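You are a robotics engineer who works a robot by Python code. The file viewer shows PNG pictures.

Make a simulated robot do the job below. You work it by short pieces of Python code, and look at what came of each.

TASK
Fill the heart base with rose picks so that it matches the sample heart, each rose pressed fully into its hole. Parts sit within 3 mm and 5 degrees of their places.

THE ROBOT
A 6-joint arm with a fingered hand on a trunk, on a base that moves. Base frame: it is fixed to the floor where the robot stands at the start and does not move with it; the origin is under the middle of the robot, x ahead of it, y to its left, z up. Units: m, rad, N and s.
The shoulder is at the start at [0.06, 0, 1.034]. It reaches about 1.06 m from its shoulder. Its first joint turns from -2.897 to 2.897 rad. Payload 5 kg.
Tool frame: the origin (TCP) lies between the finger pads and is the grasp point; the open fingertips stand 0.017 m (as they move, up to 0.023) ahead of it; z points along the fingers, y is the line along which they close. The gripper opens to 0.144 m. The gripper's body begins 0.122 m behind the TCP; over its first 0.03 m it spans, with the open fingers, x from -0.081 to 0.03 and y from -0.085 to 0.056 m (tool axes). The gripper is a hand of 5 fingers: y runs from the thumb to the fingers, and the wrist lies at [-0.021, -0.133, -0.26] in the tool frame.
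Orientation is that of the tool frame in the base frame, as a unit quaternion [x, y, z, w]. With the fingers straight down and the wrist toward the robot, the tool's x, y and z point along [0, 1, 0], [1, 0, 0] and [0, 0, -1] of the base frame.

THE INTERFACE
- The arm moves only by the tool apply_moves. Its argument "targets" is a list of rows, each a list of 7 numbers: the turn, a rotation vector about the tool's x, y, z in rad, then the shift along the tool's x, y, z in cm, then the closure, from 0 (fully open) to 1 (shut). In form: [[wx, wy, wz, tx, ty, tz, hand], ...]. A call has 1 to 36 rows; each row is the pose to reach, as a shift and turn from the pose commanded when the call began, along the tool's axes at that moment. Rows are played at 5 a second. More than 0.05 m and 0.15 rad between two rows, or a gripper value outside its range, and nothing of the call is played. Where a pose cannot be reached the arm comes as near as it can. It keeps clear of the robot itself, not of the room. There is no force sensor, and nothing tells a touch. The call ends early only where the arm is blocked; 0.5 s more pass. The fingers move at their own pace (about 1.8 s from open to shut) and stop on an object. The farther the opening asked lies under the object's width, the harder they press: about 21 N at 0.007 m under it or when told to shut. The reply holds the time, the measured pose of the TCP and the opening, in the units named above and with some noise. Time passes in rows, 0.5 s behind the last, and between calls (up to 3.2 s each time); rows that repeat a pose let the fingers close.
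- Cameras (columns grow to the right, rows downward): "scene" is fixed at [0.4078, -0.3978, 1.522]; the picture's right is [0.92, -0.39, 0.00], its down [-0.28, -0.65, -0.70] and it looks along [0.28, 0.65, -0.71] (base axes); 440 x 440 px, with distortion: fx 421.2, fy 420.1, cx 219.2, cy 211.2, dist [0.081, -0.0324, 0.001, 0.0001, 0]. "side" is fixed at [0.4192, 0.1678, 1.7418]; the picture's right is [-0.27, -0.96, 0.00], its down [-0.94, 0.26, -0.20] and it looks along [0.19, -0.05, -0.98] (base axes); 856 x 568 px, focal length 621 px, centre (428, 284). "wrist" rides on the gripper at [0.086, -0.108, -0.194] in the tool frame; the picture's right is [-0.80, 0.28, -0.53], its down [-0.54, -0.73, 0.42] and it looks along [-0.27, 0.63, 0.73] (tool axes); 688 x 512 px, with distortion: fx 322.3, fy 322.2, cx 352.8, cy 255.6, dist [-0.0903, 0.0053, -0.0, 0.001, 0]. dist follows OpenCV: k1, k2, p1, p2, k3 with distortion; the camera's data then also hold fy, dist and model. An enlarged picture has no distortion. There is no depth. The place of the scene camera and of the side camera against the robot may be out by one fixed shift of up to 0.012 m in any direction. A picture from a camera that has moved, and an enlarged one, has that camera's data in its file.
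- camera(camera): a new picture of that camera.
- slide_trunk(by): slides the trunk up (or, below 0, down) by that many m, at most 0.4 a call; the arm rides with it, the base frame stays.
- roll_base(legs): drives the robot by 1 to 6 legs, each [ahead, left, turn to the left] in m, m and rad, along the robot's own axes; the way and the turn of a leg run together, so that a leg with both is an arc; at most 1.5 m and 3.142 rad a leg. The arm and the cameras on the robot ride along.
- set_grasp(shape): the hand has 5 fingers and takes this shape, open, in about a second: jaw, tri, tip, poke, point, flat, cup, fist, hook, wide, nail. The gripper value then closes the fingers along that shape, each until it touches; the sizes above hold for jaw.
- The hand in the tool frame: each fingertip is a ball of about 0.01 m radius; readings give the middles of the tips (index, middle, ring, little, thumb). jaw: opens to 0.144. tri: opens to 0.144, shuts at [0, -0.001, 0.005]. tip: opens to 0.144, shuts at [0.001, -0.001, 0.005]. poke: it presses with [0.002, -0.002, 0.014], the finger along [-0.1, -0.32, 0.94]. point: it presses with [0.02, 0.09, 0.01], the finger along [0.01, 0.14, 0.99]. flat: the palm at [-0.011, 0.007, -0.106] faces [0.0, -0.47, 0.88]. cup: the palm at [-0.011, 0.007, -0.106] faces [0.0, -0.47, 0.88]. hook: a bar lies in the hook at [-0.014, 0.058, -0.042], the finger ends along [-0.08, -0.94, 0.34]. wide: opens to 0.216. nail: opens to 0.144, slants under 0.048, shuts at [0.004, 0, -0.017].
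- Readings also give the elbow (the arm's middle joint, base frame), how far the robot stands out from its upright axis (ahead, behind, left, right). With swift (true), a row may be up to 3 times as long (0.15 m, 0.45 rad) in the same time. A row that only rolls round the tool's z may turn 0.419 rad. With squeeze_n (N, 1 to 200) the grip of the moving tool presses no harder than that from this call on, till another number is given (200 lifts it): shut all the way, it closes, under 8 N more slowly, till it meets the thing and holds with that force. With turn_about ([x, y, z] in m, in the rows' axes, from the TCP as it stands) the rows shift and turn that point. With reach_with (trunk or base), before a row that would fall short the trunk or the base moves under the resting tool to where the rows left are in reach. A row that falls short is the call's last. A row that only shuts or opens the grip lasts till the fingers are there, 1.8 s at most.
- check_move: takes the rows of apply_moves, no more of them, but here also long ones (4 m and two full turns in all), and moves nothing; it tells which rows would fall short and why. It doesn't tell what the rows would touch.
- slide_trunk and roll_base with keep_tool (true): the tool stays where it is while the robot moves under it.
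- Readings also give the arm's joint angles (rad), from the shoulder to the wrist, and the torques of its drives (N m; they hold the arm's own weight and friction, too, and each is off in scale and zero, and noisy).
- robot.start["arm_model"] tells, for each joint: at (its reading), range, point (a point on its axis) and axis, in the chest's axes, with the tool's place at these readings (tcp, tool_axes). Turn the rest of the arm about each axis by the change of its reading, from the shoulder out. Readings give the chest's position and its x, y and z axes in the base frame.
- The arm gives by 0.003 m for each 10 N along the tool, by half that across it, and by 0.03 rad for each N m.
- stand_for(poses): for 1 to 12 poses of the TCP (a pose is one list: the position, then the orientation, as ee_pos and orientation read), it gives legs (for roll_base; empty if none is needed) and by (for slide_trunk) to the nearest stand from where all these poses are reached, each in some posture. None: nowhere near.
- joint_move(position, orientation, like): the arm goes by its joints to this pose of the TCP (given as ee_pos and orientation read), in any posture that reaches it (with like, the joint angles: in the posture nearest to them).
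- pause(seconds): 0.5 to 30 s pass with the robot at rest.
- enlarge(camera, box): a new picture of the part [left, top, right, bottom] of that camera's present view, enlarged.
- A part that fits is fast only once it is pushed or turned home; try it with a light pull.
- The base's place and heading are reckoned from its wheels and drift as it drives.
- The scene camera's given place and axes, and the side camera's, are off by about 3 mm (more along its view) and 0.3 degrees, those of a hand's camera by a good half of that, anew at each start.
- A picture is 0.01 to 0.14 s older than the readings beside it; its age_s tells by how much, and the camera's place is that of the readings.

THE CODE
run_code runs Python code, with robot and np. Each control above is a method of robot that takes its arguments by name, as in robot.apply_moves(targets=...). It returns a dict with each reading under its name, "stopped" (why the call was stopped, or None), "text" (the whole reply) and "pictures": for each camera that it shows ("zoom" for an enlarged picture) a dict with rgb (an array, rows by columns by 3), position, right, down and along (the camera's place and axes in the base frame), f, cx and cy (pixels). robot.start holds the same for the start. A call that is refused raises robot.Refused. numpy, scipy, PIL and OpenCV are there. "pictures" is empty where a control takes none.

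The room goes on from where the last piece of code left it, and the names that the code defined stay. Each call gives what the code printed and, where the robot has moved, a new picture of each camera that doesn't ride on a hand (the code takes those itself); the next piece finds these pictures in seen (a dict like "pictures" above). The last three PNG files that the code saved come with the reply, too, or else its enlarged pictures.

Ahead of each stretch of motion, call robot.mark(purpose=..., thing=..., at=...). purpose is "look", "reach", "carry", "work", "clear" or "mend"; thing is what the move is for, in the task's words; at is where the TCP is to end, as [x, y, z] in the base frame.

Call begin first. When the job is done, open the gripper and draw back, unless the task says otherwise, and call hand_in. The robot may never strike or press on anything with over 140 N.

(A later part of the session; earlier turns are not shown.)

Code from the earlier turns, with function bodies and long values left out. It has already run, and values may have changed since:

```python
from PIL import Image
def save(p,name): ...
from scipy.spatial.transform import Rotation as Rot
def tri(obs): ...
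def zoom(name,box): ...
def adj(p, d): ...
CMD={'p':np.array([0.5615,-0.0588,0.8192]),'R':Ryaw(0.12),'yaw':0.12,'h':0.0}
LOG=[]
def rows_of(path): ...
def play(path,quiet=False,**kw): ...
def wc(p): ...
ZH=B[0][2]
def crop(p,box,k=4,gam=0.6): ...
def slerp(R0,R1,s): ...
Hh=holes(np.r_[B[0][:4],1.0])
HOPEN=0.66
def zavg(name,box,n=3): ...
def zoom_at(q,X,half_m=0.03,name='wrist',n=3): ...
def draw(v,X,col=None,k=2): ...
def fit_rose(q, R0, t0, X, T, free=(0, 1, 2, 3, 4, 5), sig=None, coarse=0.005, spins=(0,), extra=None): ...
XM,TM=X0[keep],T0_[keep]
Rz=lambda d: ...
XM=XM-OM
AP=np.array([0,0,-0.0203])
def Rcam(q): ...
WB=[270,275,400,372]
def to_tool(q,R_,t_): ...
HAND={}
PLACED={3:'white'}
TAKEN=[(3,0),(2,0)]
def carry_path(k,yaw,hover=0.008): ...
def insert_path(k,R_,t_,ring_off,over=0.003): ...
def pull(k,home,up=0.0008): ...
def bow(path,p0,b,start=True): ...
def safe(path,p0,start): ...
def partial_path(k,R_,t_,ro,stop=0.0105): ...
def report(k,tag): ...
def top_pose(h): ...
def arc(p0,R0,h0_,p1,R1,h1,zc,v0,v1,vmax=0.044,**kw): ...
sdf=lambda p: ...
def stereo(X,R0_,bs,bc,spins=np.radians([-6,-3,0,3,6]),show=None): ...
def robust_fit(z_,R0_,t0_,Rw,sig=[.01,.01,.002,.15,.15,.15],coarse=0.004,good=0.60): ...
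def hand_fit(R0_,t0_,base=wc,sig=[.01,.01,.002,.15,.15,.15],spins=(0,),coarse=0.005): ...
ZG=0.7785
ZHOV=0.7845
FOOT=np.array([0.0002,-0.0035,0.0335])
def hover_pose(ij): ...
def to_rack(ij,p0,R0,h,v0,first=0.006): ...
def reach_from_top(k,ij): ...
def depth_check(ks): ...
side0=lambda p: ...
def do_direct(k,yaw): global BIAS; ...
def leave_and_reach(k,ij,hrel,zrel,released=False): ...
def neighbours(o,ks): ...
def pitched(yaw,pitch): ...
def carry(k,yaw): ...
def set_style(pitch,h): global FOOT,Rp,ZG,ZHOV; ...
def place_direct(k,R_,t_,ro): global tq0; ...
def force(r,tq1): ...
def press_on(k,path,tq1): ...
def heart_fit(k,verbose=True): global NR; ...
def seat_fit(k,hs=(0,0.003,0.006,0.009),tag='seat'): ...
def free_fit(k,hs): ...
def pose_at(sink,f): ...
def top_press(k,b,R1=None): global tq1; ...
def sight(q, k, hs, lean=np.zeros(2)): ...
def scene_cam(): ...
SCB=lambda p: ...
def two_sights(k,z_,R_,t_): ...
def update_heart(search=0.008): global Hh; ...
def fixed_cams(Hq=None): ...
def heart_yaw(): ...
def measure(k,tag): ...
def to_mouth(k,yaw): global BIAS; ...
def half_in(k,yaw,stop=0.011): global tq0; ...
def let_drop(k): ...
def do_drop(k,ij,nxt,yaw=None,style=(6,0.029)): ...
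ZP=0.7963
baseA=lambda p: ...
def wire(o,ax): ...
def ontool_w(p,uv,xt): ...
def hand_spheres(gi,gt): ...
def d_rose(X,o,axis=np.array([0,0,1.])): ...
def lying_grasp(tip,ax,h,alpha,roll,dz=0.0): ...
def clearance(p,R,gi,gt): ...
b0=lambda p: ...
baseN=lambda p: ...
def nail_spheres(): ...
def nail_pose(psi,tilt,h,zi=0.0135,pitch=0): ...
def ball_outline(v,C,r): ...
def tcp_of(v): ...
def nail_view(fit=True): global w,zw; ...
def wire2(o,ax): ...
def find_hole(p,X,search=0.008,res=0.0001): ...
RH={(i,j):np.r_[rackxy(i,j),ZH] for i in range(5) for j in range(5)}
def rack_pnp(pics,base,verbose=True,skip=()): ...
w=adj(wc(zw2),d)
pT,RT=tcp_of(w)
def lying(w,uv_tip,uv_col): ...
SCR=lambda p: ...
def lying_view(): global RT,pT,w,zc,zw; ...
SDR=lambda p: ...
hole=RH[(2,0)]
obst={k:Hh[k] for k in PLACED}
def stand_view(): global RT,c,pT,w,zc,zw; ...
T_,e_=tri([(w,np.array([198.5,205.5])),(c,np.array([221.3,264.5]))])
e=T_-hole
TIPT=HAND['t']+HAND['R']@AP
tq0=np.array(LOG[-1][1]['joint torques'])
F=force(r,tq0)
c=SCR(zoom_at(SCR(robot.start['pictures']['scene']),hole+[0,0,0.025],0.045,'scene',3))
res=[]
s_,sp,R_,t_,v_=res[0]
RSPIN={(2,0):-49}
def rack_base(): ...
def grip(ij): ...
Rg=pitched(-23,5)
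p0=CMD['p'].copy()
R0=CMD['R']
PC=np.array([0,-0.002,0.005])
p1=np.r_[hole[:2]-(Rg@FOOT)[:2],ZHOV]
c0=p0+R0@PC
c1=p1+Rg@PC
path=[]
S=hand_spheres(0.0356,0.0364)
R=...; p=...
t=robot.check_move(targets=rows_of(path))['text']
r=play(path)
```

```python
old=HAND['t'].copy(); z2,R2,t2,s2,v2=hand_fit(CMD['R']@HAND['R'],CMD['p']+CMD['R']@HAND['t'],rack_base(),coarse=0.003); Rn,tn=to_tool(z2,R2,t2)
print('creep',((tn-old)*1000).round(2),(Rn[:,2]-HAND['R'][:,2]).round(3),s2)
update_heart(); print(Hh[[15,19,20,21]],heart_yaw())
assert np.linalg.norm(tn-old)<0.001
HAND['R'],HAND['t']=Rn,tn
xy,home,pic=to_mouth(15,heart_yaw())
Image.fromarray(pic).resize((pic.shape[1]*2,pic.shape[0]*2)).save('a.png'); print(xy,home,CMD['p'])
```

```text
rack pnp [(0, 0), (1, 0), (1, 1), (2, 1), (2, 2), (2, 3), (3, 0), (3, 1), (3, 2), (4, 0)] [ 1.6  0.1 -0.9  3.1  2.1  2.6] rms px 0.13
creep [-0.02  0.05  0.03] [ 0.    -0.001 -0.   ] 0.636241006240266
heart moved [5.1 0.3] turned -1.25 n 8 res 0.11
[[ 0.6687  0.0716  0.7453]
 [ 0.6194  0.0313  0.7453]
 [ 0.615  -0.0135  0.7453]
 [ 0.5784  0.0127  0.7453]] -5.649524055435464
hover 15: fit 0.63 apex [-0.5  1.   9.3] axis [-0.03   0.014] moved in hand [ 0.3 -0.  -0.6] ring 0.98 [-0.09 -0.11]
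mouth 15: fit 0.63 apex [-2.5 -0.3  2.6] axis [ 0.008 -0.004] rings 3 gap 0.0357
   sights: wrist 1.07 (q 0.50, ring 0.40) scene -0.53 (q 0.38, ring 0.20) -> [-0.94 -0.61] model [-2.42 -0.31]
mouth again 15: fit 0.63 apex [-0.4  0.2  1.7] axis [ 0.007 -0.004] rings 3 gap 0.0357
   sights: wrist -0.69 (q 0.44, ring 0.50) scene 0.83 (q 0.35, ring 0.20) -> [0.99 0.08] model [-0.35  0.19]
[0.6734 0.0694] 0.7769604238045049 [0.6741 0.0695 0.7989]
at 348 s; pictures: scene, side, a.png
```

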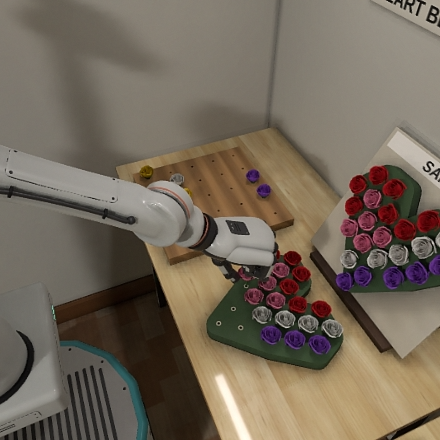

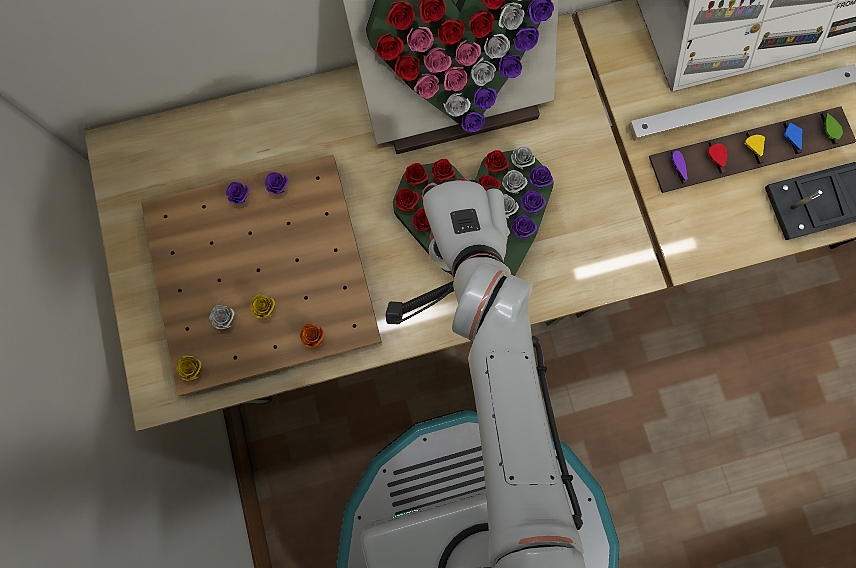

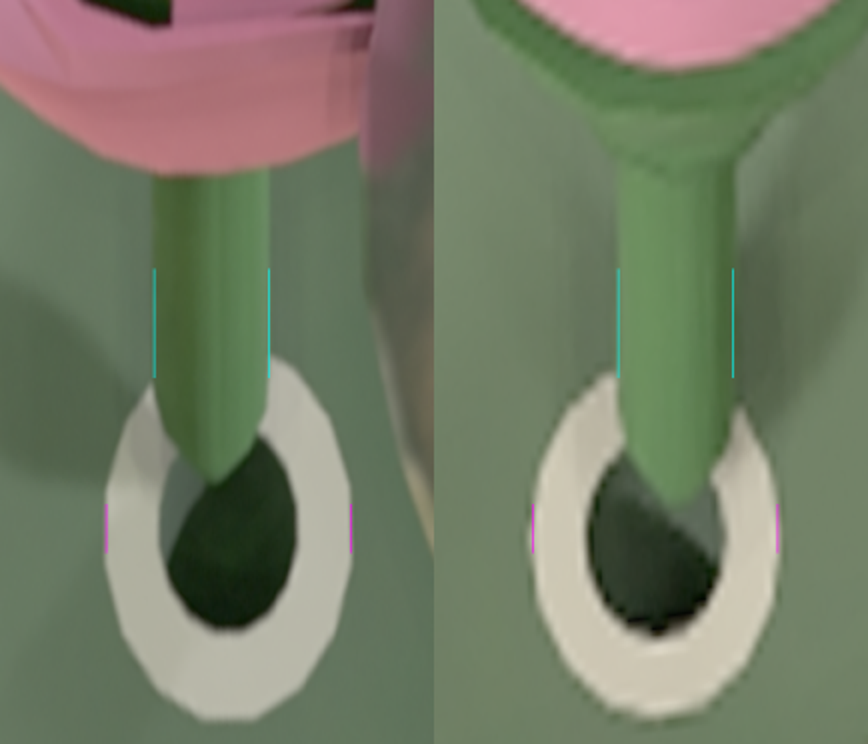

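```python
def go_half(k,xy,home,stop=0.0115):
    global tq0
    R1=CMD['R']; tq0=np.array(LOG[-1][1]['joint torques'])
    r=play([(np.r_[xy,z],R1,1.0) for z in [home-AP[2]+0.0007,home-AP[2]-0.0025,home+stop+0.003,home+stop]],quiet=True)
    old=HAND['t'].copy(); z_,R_,t_,s_,v_,_,_=o=heart_fit(k,False); e=t_-Hh[k]
    print(f'half in {k}: fit {s_:.2f} origin',(e*1000).round(1),'axis',R_[:2,2].round(3),'slip',((to_tool(z_,R_,t_)[1]-old)*1000).round(1),f'load {force(r,tq0):.1f} N')
    qs_=SCB(zoom_at(SCB(robot.start['pictures']['scene']),Hh[k]+[0,0,0.02],0.04,'scene',2))
    Image.fromarray(np.hstack([draw(v_,XM[::6]@R_.T+t_,k=2),crop(qs_,[20,20,420,420],k=2)])).save('a.png')
    assert s_>0.58 and e[2]<0.0138 and np.hypot(*e[:2])<0.0026
    return o
o_=go_half(15,xy,home)
```

```text
half in 15: fit 0.63 origin [-0.8 -0.4 13.1] axis [ 0.008 -0.006] slip [ 0.1 -0.2 -0.1] load 6.4 N
at 349 s; pictures: scene, side, a.png
```

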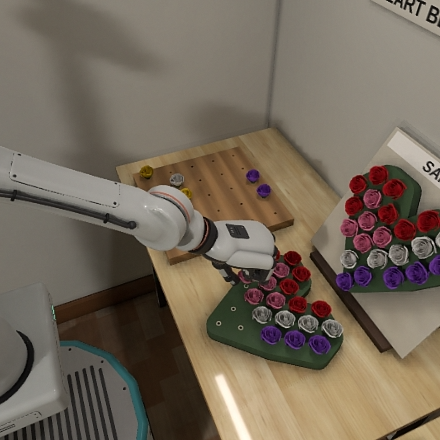

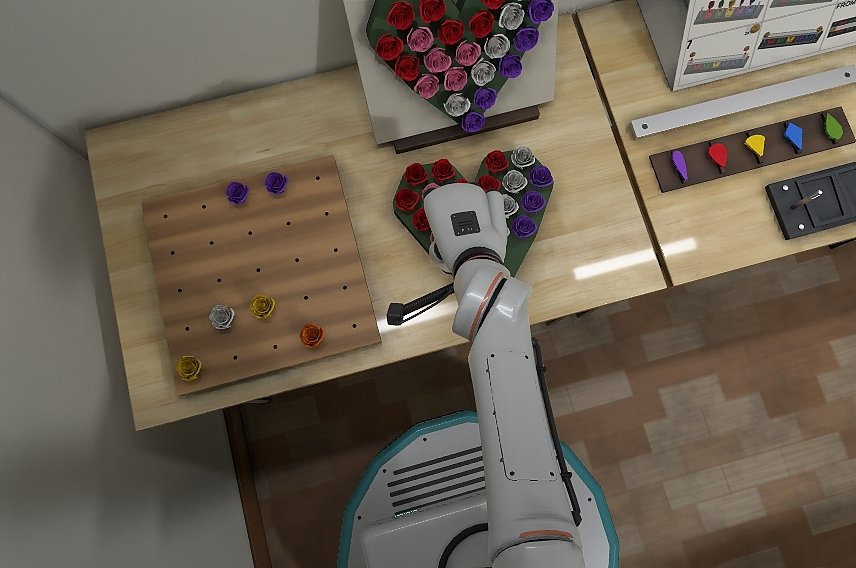

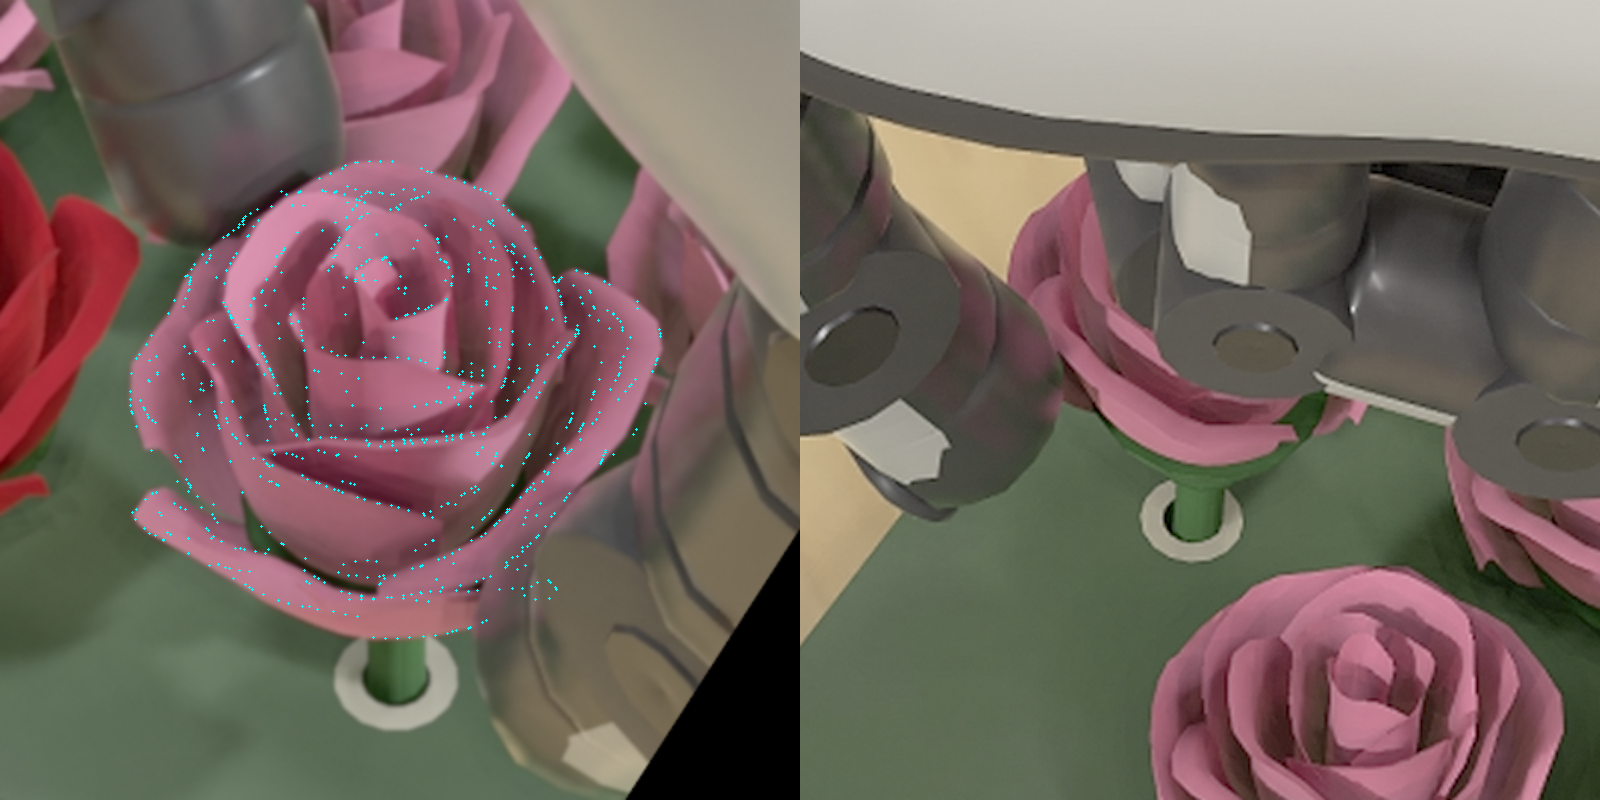

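```python
b=let_drop(15); F=top_press(15,b); print(F)
save(zoom('wrist',WB),'a.png')
```

```text
let go 15: fit 0.67 origin [-0.8 -0.3  1.2] axis [-0.     0.002] gap 0.046
top press 15: 12.0 N fk [ 0.9 -1.1  6.3] t 353.1
11.972132199479358
at 353 s; pictures: scene, side, a.png
```

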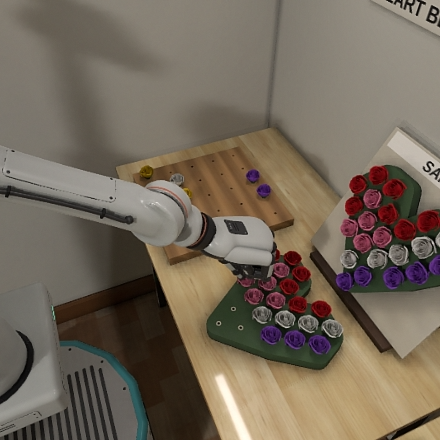

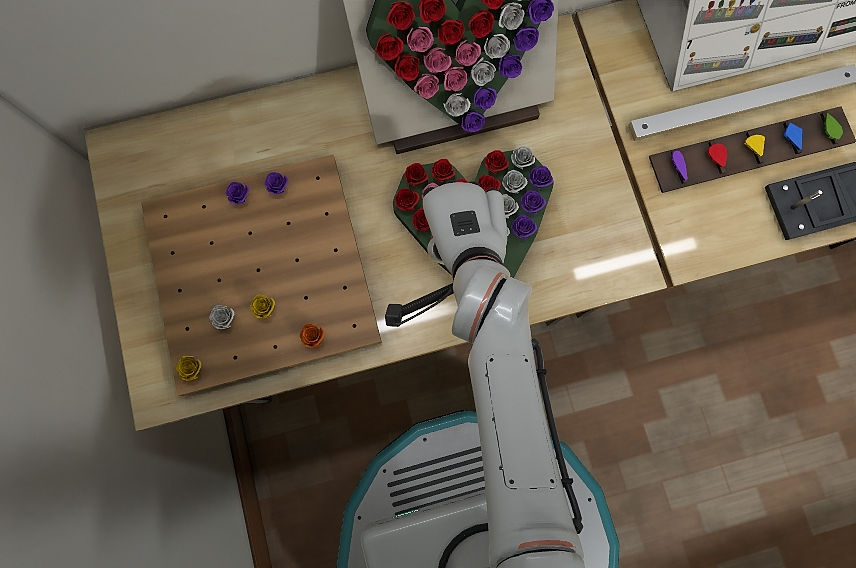

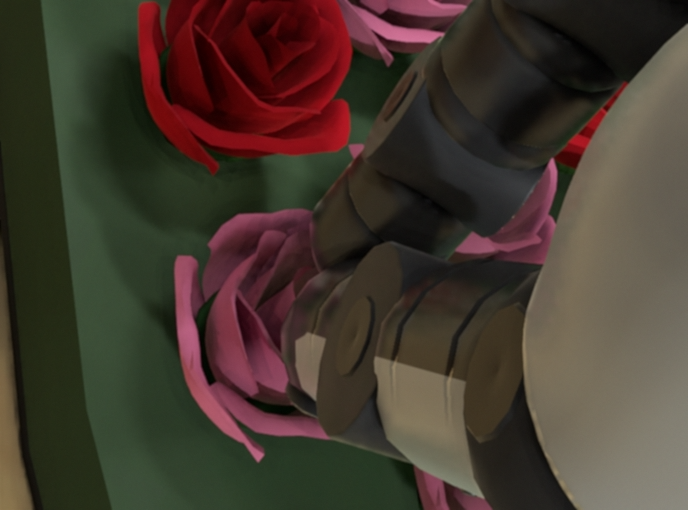

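```python
set_style(2,0.028)
r=reach_from_top(15,(4,2)); update_heart(); depth_check([15,16,10,11])
grip((4,2))
```

```text
heart moved [5.1 0.3] turned -1.3 n 6 res 0.08
stereo 15 [-0.23 -0.33 -0.94] 0.08 [0.75 0.58]
stereo 16 [-0.25 -0.33 -0.94] 0.05 [0.74 0.61]
stereo 10 [-0.23 -0.38 -0.87] 0.07 [0.72 0.58]
stereo 11 [-0.18 -0.37 -1.01] 0.07 [0.75 0.62]
rack pnp [(2, 2), (2, 3), (2, 4), (3, 0), (3, 1), (3, 2), (3, 3), (3, 4), (4, 3), (4, 4)] [-0.1  0.8 -1.8  2.7  3.3  1. ] rms px 0.15
rose at [-0.7 -0.4  0.4] dp [ 0.4 -0.7 -5.4] z by camera 0.7797 nominal 0.7791
rack pnp [(2, 2), (2, 3), (2, 4), (3, 0), (3, 1), (3, 2), (3, 3), (3, 4), (4, 3), (4, 4)] [ 0.7  0.7 -1.8  3.1  2.9  2. ] rms px 0.14
grip (4, 2): fit 0.71/0.69 width 54.7 gap 0.0368 foot in tool [ 0.9 -5.1 32.1] lean [-0.002  0.01 ] tip heights [29.2 26.6] origin [-1.4 -0.5  1.3]
at 359 s; pictures: scene, side, a.png
```

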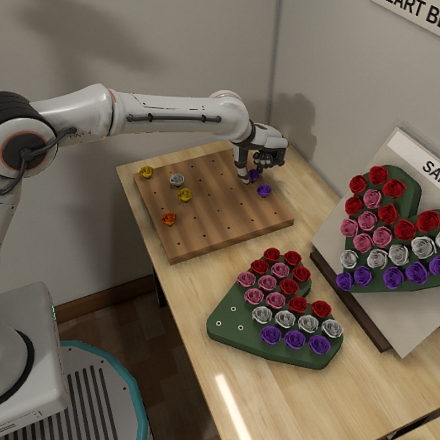

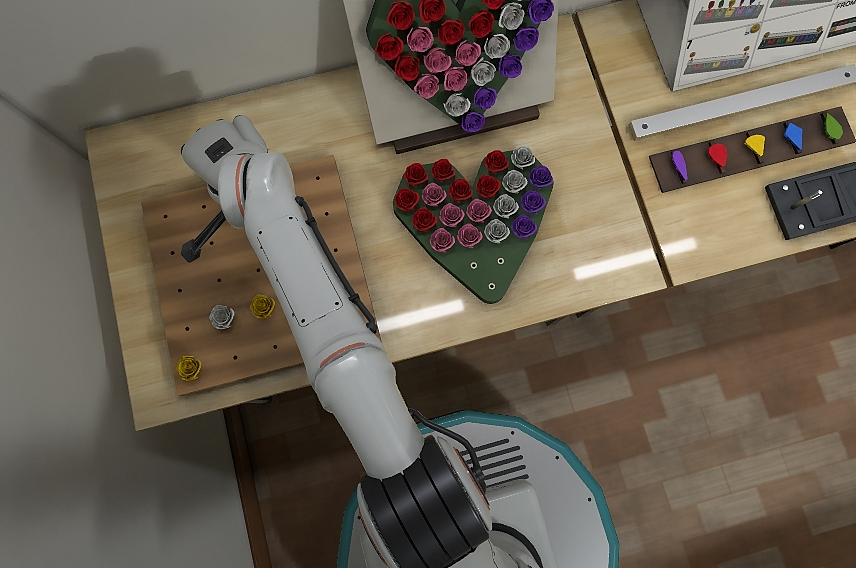

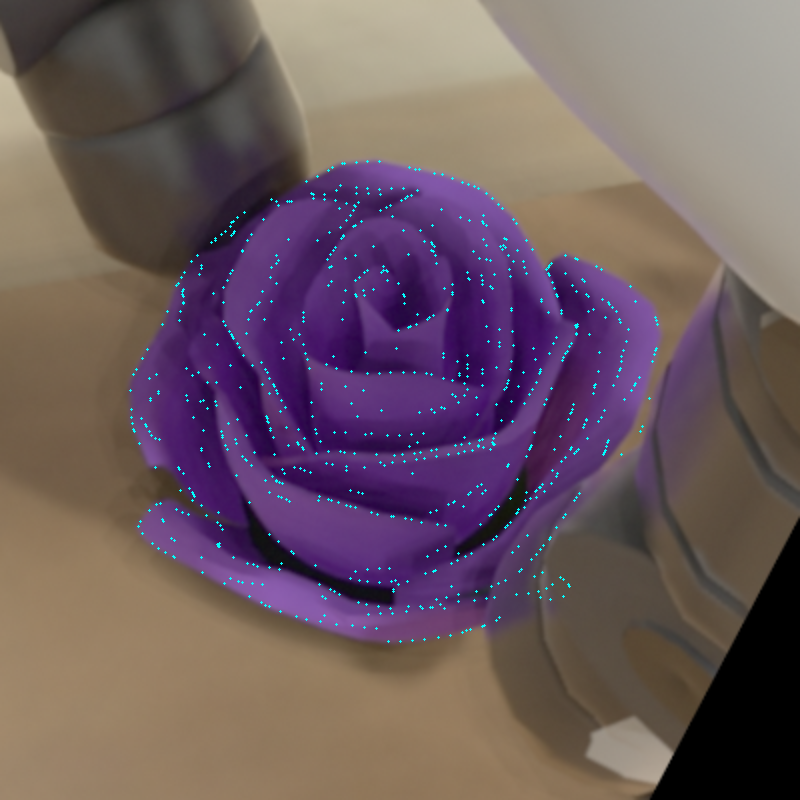

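```python
xy,home,pic=to_mouth(20,heart_yaw()+36)
Image.fromarray(pic).resize((pic.shape[1]*2,pic.shape[0]*2)).save('a.png'); print(xy,home,CMD['p'])
```

```text
hover 20: fit 0.68 apex [-1.1  2.5  8.1] axis [-0.007 -0.014] moved in hand [0.4 0.4 0.2] ring 0.93 [-0.01 -0.01]
mouth 20: fit 0.67 apex [0.1 0.4 2. ] axis [-0.002 -0.001] rings 2 gap 0.036
   sights: wrist -0.40 (q 0.44, ring -0.10) scene -2.20 (q 0.38, ring 0.30) -> [-2.11  0.71] model [0.06 0.4 ]
   scene sight not used
[ 0.6194 -0.0135] 0.7774253308495969 [ 0.6201 -0.0133  0.7997]
at 364 s; pictures: scene, side, a.png
```

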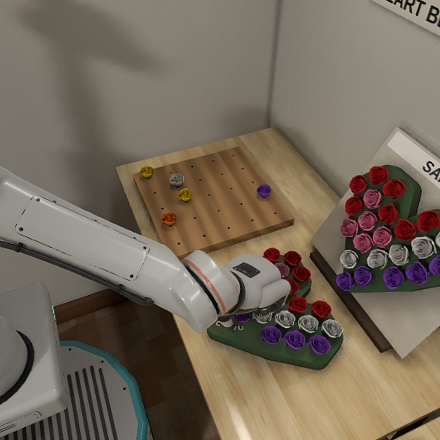

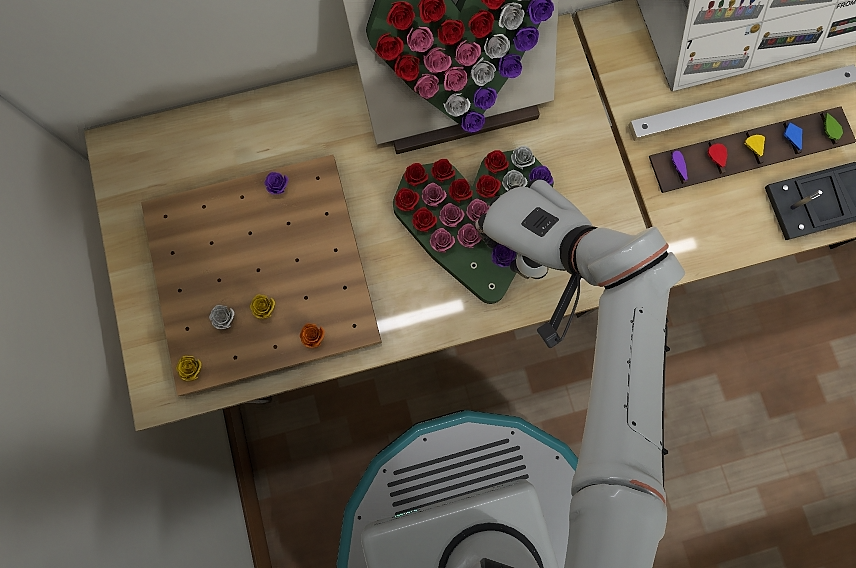

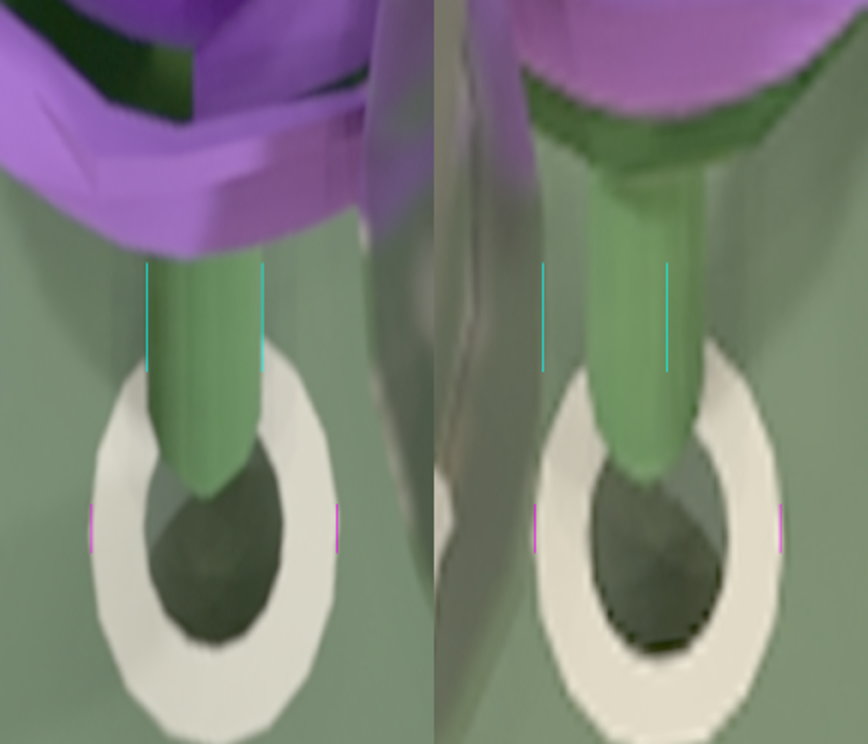

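```python
xy=CMD['p'][:2]-0.7*np.array([-0.00033,0.00045])
o_=go_half(20,xy,home,stop=0.0105)
b=let_drop(20); F=top_press(20,b); print(F)
save(zoom('wrist',WB),'b.png')
```

```text
half in 20: fit 0.64 origin [ 0.2 -0.2  9.8] axis [0.001 0.006] slip [-0.7  0.1 -0.1] load -0.8 N
let go 20: fit 0.64 origin [-0.5 -0.4  0.9] axis [-0.002 -0.007] gap 0.0453
top press 20: 11.5 N fk [ 0.2 -0.5  4. ] t 369.6
11.466700644461147
at 370 s; pictures: scene, side, a.png, b.png
```

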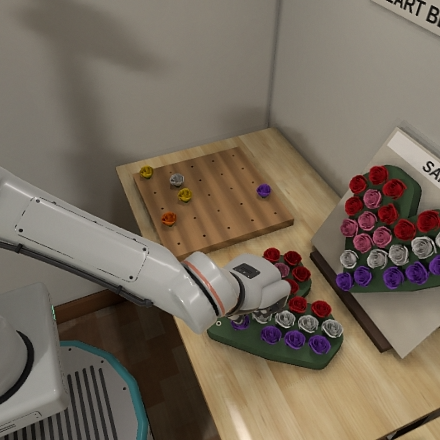

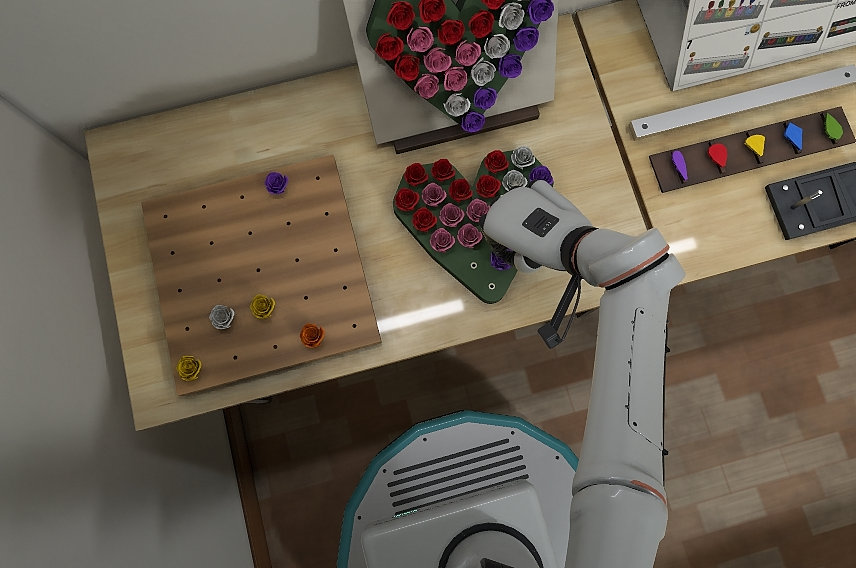

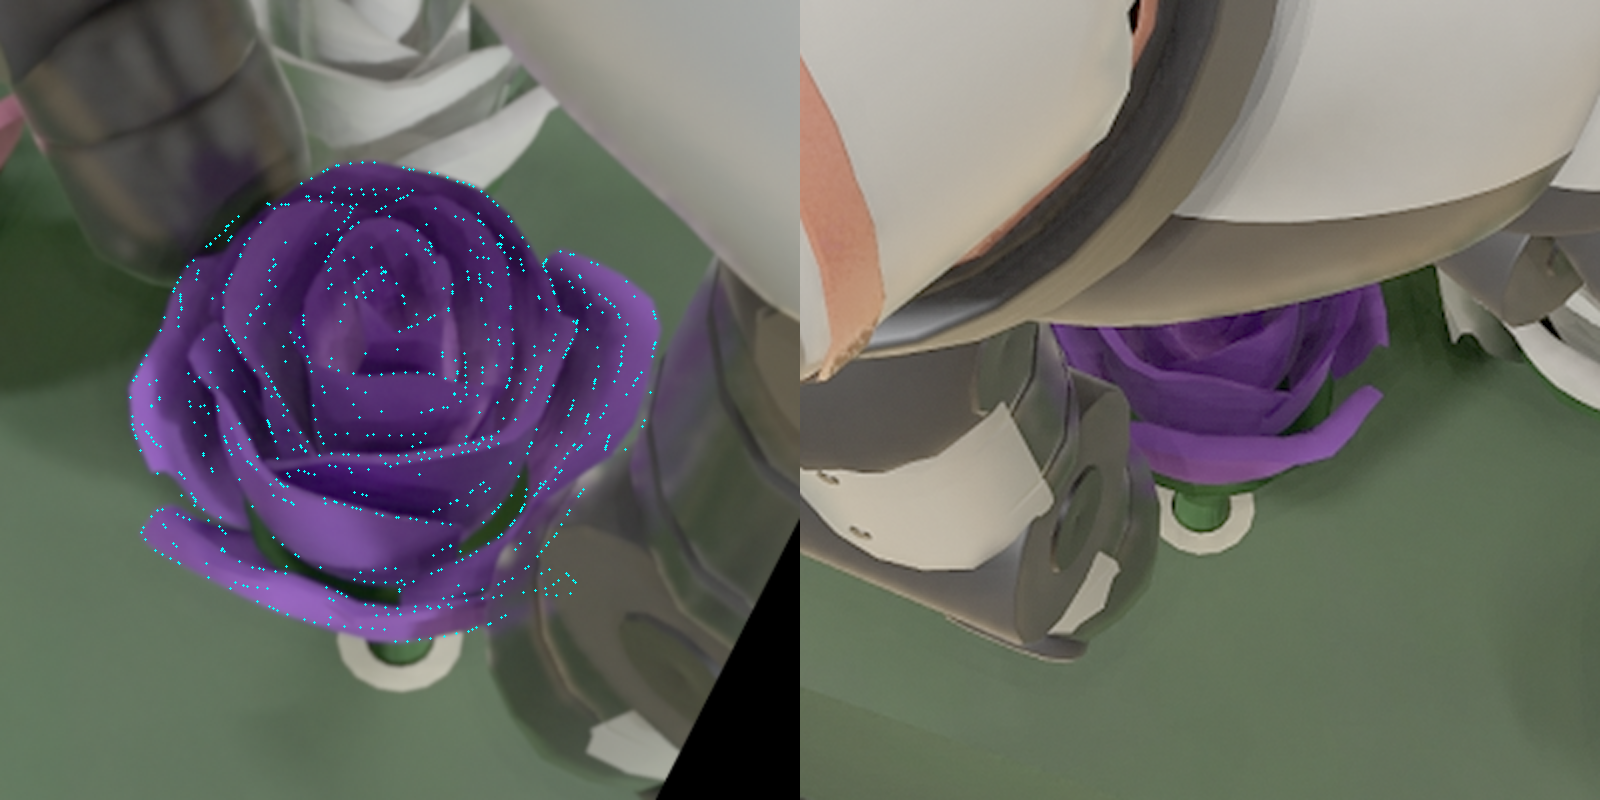

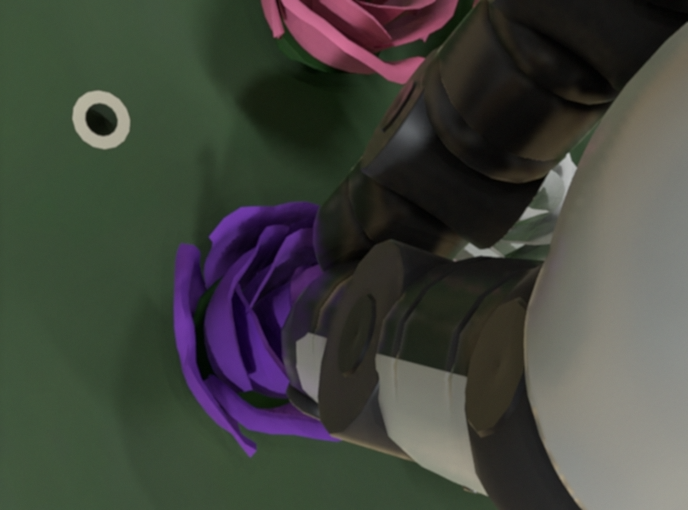

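```python
set_style(2,0.028)
r=reach_from_top(20,(1,3)); update_heart(); depth_check([20,17])
grip((1,3))
xy,home,pic=to_mouth(19,heart_yaw()+36)
Image.fromarray(pic).resize((pic.shape[1]*2,pic.shape[0]*2)).save('b.png'); print(xy,home,CMD['p'])
```

```text
heart moved [5.1 0.2] turned -1.34 n 4 res 0.09
stereo 20 [ 0.1  -0.62 -1.12] 0.14 [0.7  0.71]
stereo 17 [-0.13 -0.35 -1.27] 0.13 [0.75 0.63]
rack pnp [(0, 2), (0, 3), (1, 4), (2, 4), (3, 4), (4, 4)] [-0.8  2.2 -0.5  1.   4.   1.1] rms px 0.08
rose at [-1.  -0.4  0.9] dp [-1.   0.3 -5.3] z by camera 0.7799 nominal 0.7791
rack pnp [(0, 2), (0, 3), (1, 4), (2, 4), (3, 4), (4, 4)] [ 0.1  1.9 -2.1  2.2  4.5  2.1] rms px 0.1
grip (1, 3): fit 0.67/0.64 width 55.4 gap 0.038 foot in tool [ 0.1 -4.5 32.5] lean [ 0.002 -0.001] tip heights [28.3 27.6] origin [-1.1 -0.5  1.4]
hover 19: fit 0.64 apex [-2.1  3.1  7.7] axis [ 0.001 -0.007] moved in hand [ 0.  -0.   0.1] ring 0.87 [ 0.06 -0.2 ]
mouth 19: fit 0.65 apex [-0.2 -1.2  2.2] axis [-0.002 -0.005] rings 1 gap 0.0381
   sights: wrist 0.92 (q 0.34, ring 0.02) scene -1.04 (q 0.41, ring 0.00) -> [-1.52 -0.75] model [-0.2  -1.17]
   scene sight not used
mouth again 19: fit 0.65 apex [-0.7 -0.5  2.3] axis [ 0.    -0.004] rings 1 gap 0.0381
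   sights: wrist 0.38 (q 0.33, ring -0.05) scene -1.61 (q 0.42, ring 0.30) -> [-1.86 -0.16] model [-0.66 -0.49]
   scene sight not used
[0.6239 0.0304] 0.77768644216816 [0.6241 0.0302 0.8003]
at 382 s; pictures: scene, side, a.png, b.png
```

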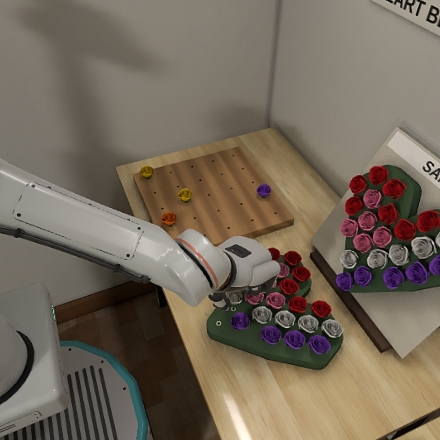

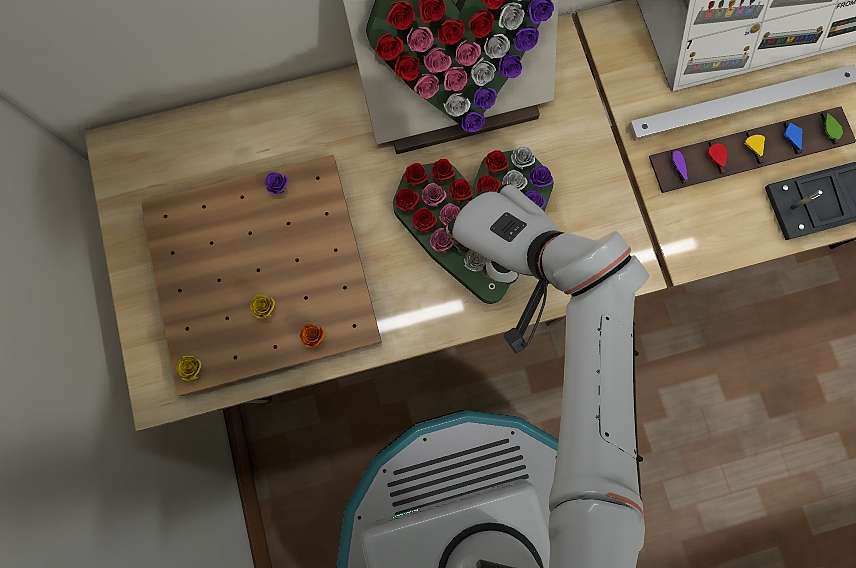

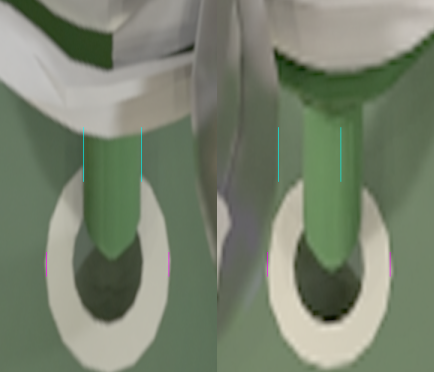

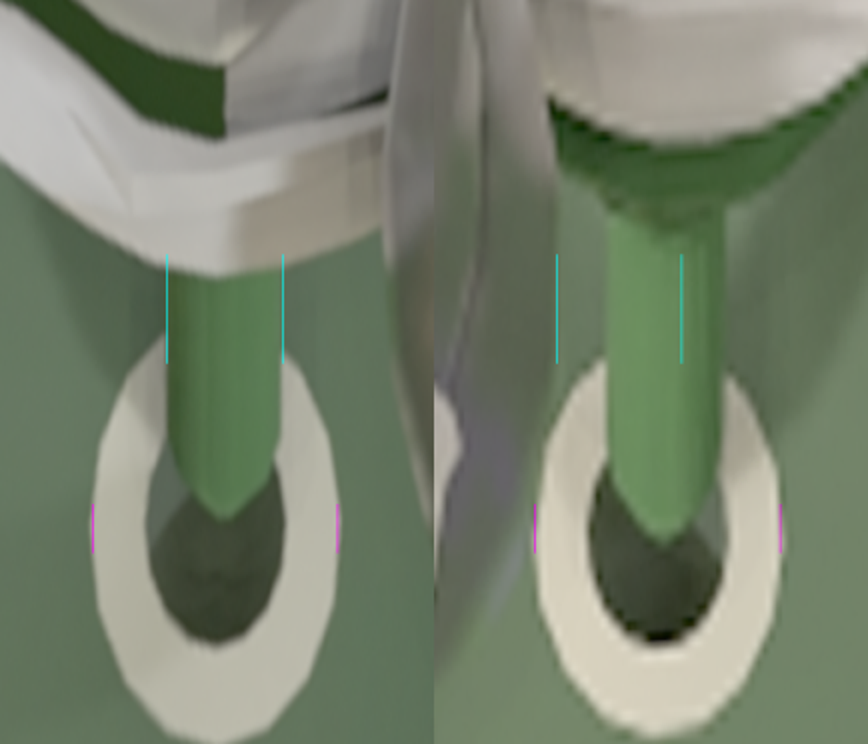

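```python
xy=CMD['p'][:2]-0.7*np.array([0.00012,-0.0004])
o_=go_half(19,xy,home+0.0005,stop=0.0112)
b=let_drop(19); F=top_press(19,b); print(F)
save(zoom('wrist',WB),'b.png')
```

```text
half in 19: fit 0.67 origin [ 0.  -0.8 12. ] axis [-0.004 -0.006] slip [-0.   0.  -0.1] load -2.0 N
let go 19: fit 0.69 origin [-0.8 -0.1  1.9] axis [-0.007 -0.003] gap 0.0476
top press 19: 8.8 N fk [ 0.6 -0.5  4.1] t 388.0
8.803294708097944
at 388 s; pictures: scene, side, a.png, b.png
```

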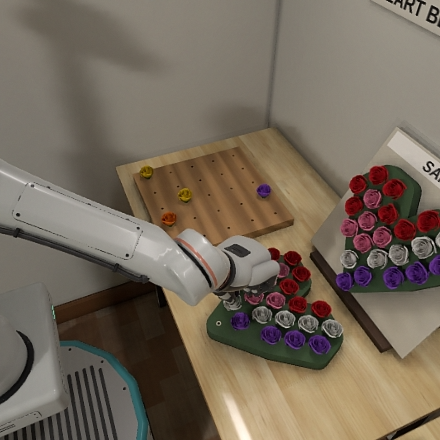

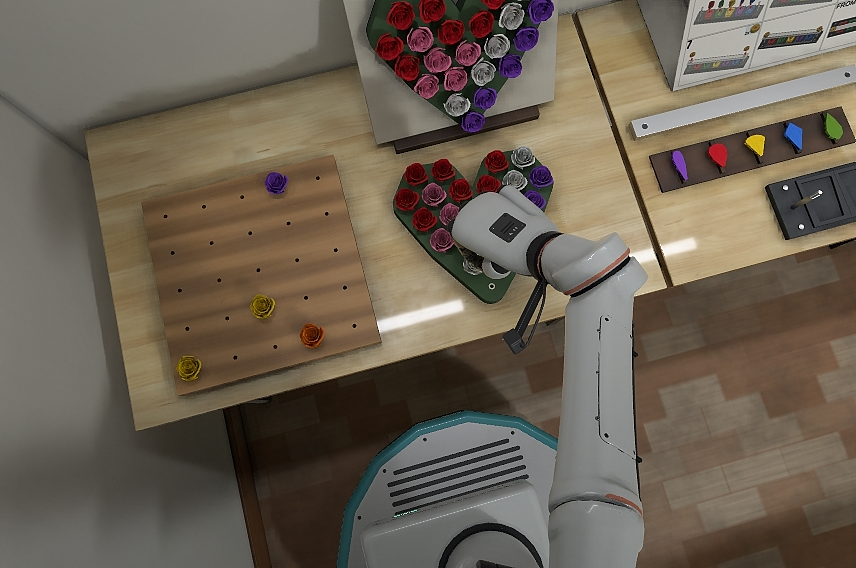

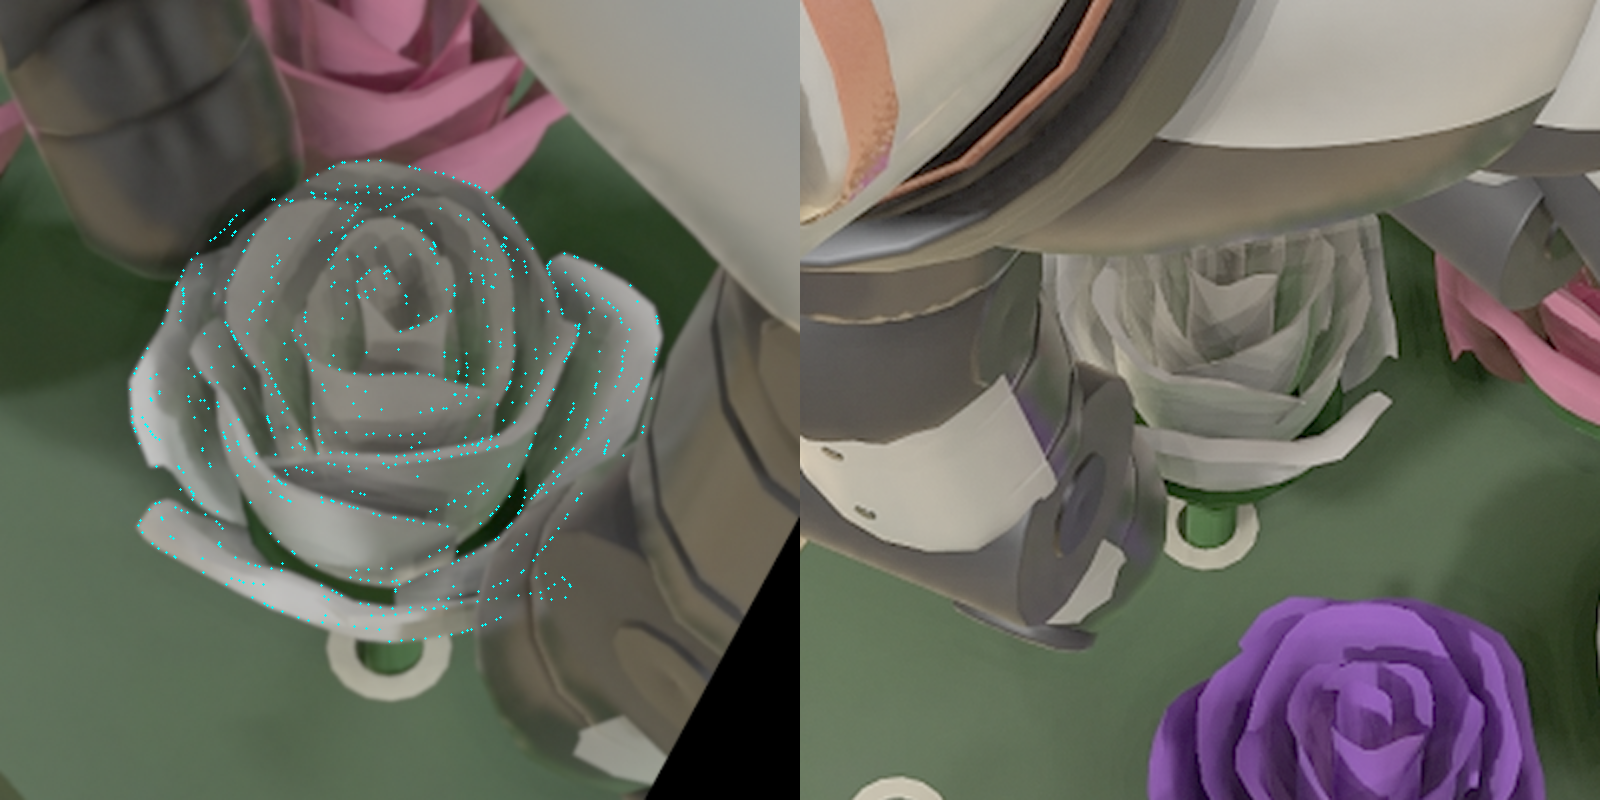

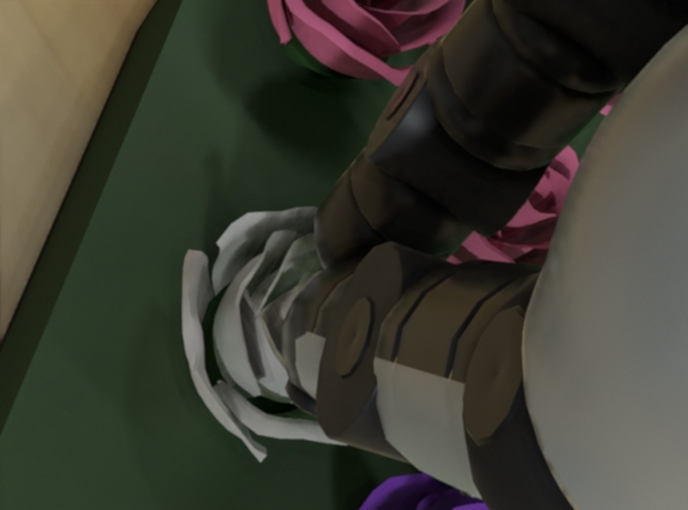

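```python
print(CMD['p'],CMD['h'],LOG[-1][1]['time_s'],sorted(PLACED))
assert 19 not in PLACED and abs(CMD['p'][2]-ZP)<0.004
set_style(4,0.028)
r=reach_from_top(19,(4,1)); update_heart(); depth_check([19,20,16])
grip((4,1))
```

```text
[0.6234 0.031  0.7963] 1.0 388.0 [0, 1, 2, 3, 4, 5, 6, 7, 8, 9, 10, 11, 12, 13, 14, 15, 16, 17, 18, 20]
heart: holes seen [21, 21] [5.1 0.2]
stereo 19 [ 0.08 -0.56 -0.94] 0.07 [0.72 0.69]
stereo 20 [ 0.13 -0.6  -1.09] 0.15 [0.7  0.72]
stereo 16 [-0.19 -0.28 -0.94] 0.06 [0.74 0.61]
rack pnp [(2, 1), (2, 2), (2, 3), (3, 0), (3, 1), (3, 2), (3, 3), (3, 4), (4, 2), (4, 3), (4, 4)] [ 0.2  0.3 -0.5  1.5  3.9  2.1] rms px 0.14
rose at [-0.6 -0.4  0.2] dp [-1.2 -0.1 -7.1] z by camera 0.7781 nominal 0.7792
rack pnp [(2, 1), (2, 2), (2, 3), (3, 0), (3, 1), (3, 2), (3, 3), (3, 4), (4, 2), (4, 3), (4, 4)] [ 0.5 -0.4 -0.6  2.7  2.7  1.9] rms px 0.12
grip (4, 1): fit 0.72/0.66 width 54.7 gap 0.0362 foot in tool [-0.9 -6.1 30.9] lean [-0.004  0.017] tip heights [28.4 25.1] origin [-1.2 -0.5  1.5]
at 393 s; pictures: scene, side, a.png
```

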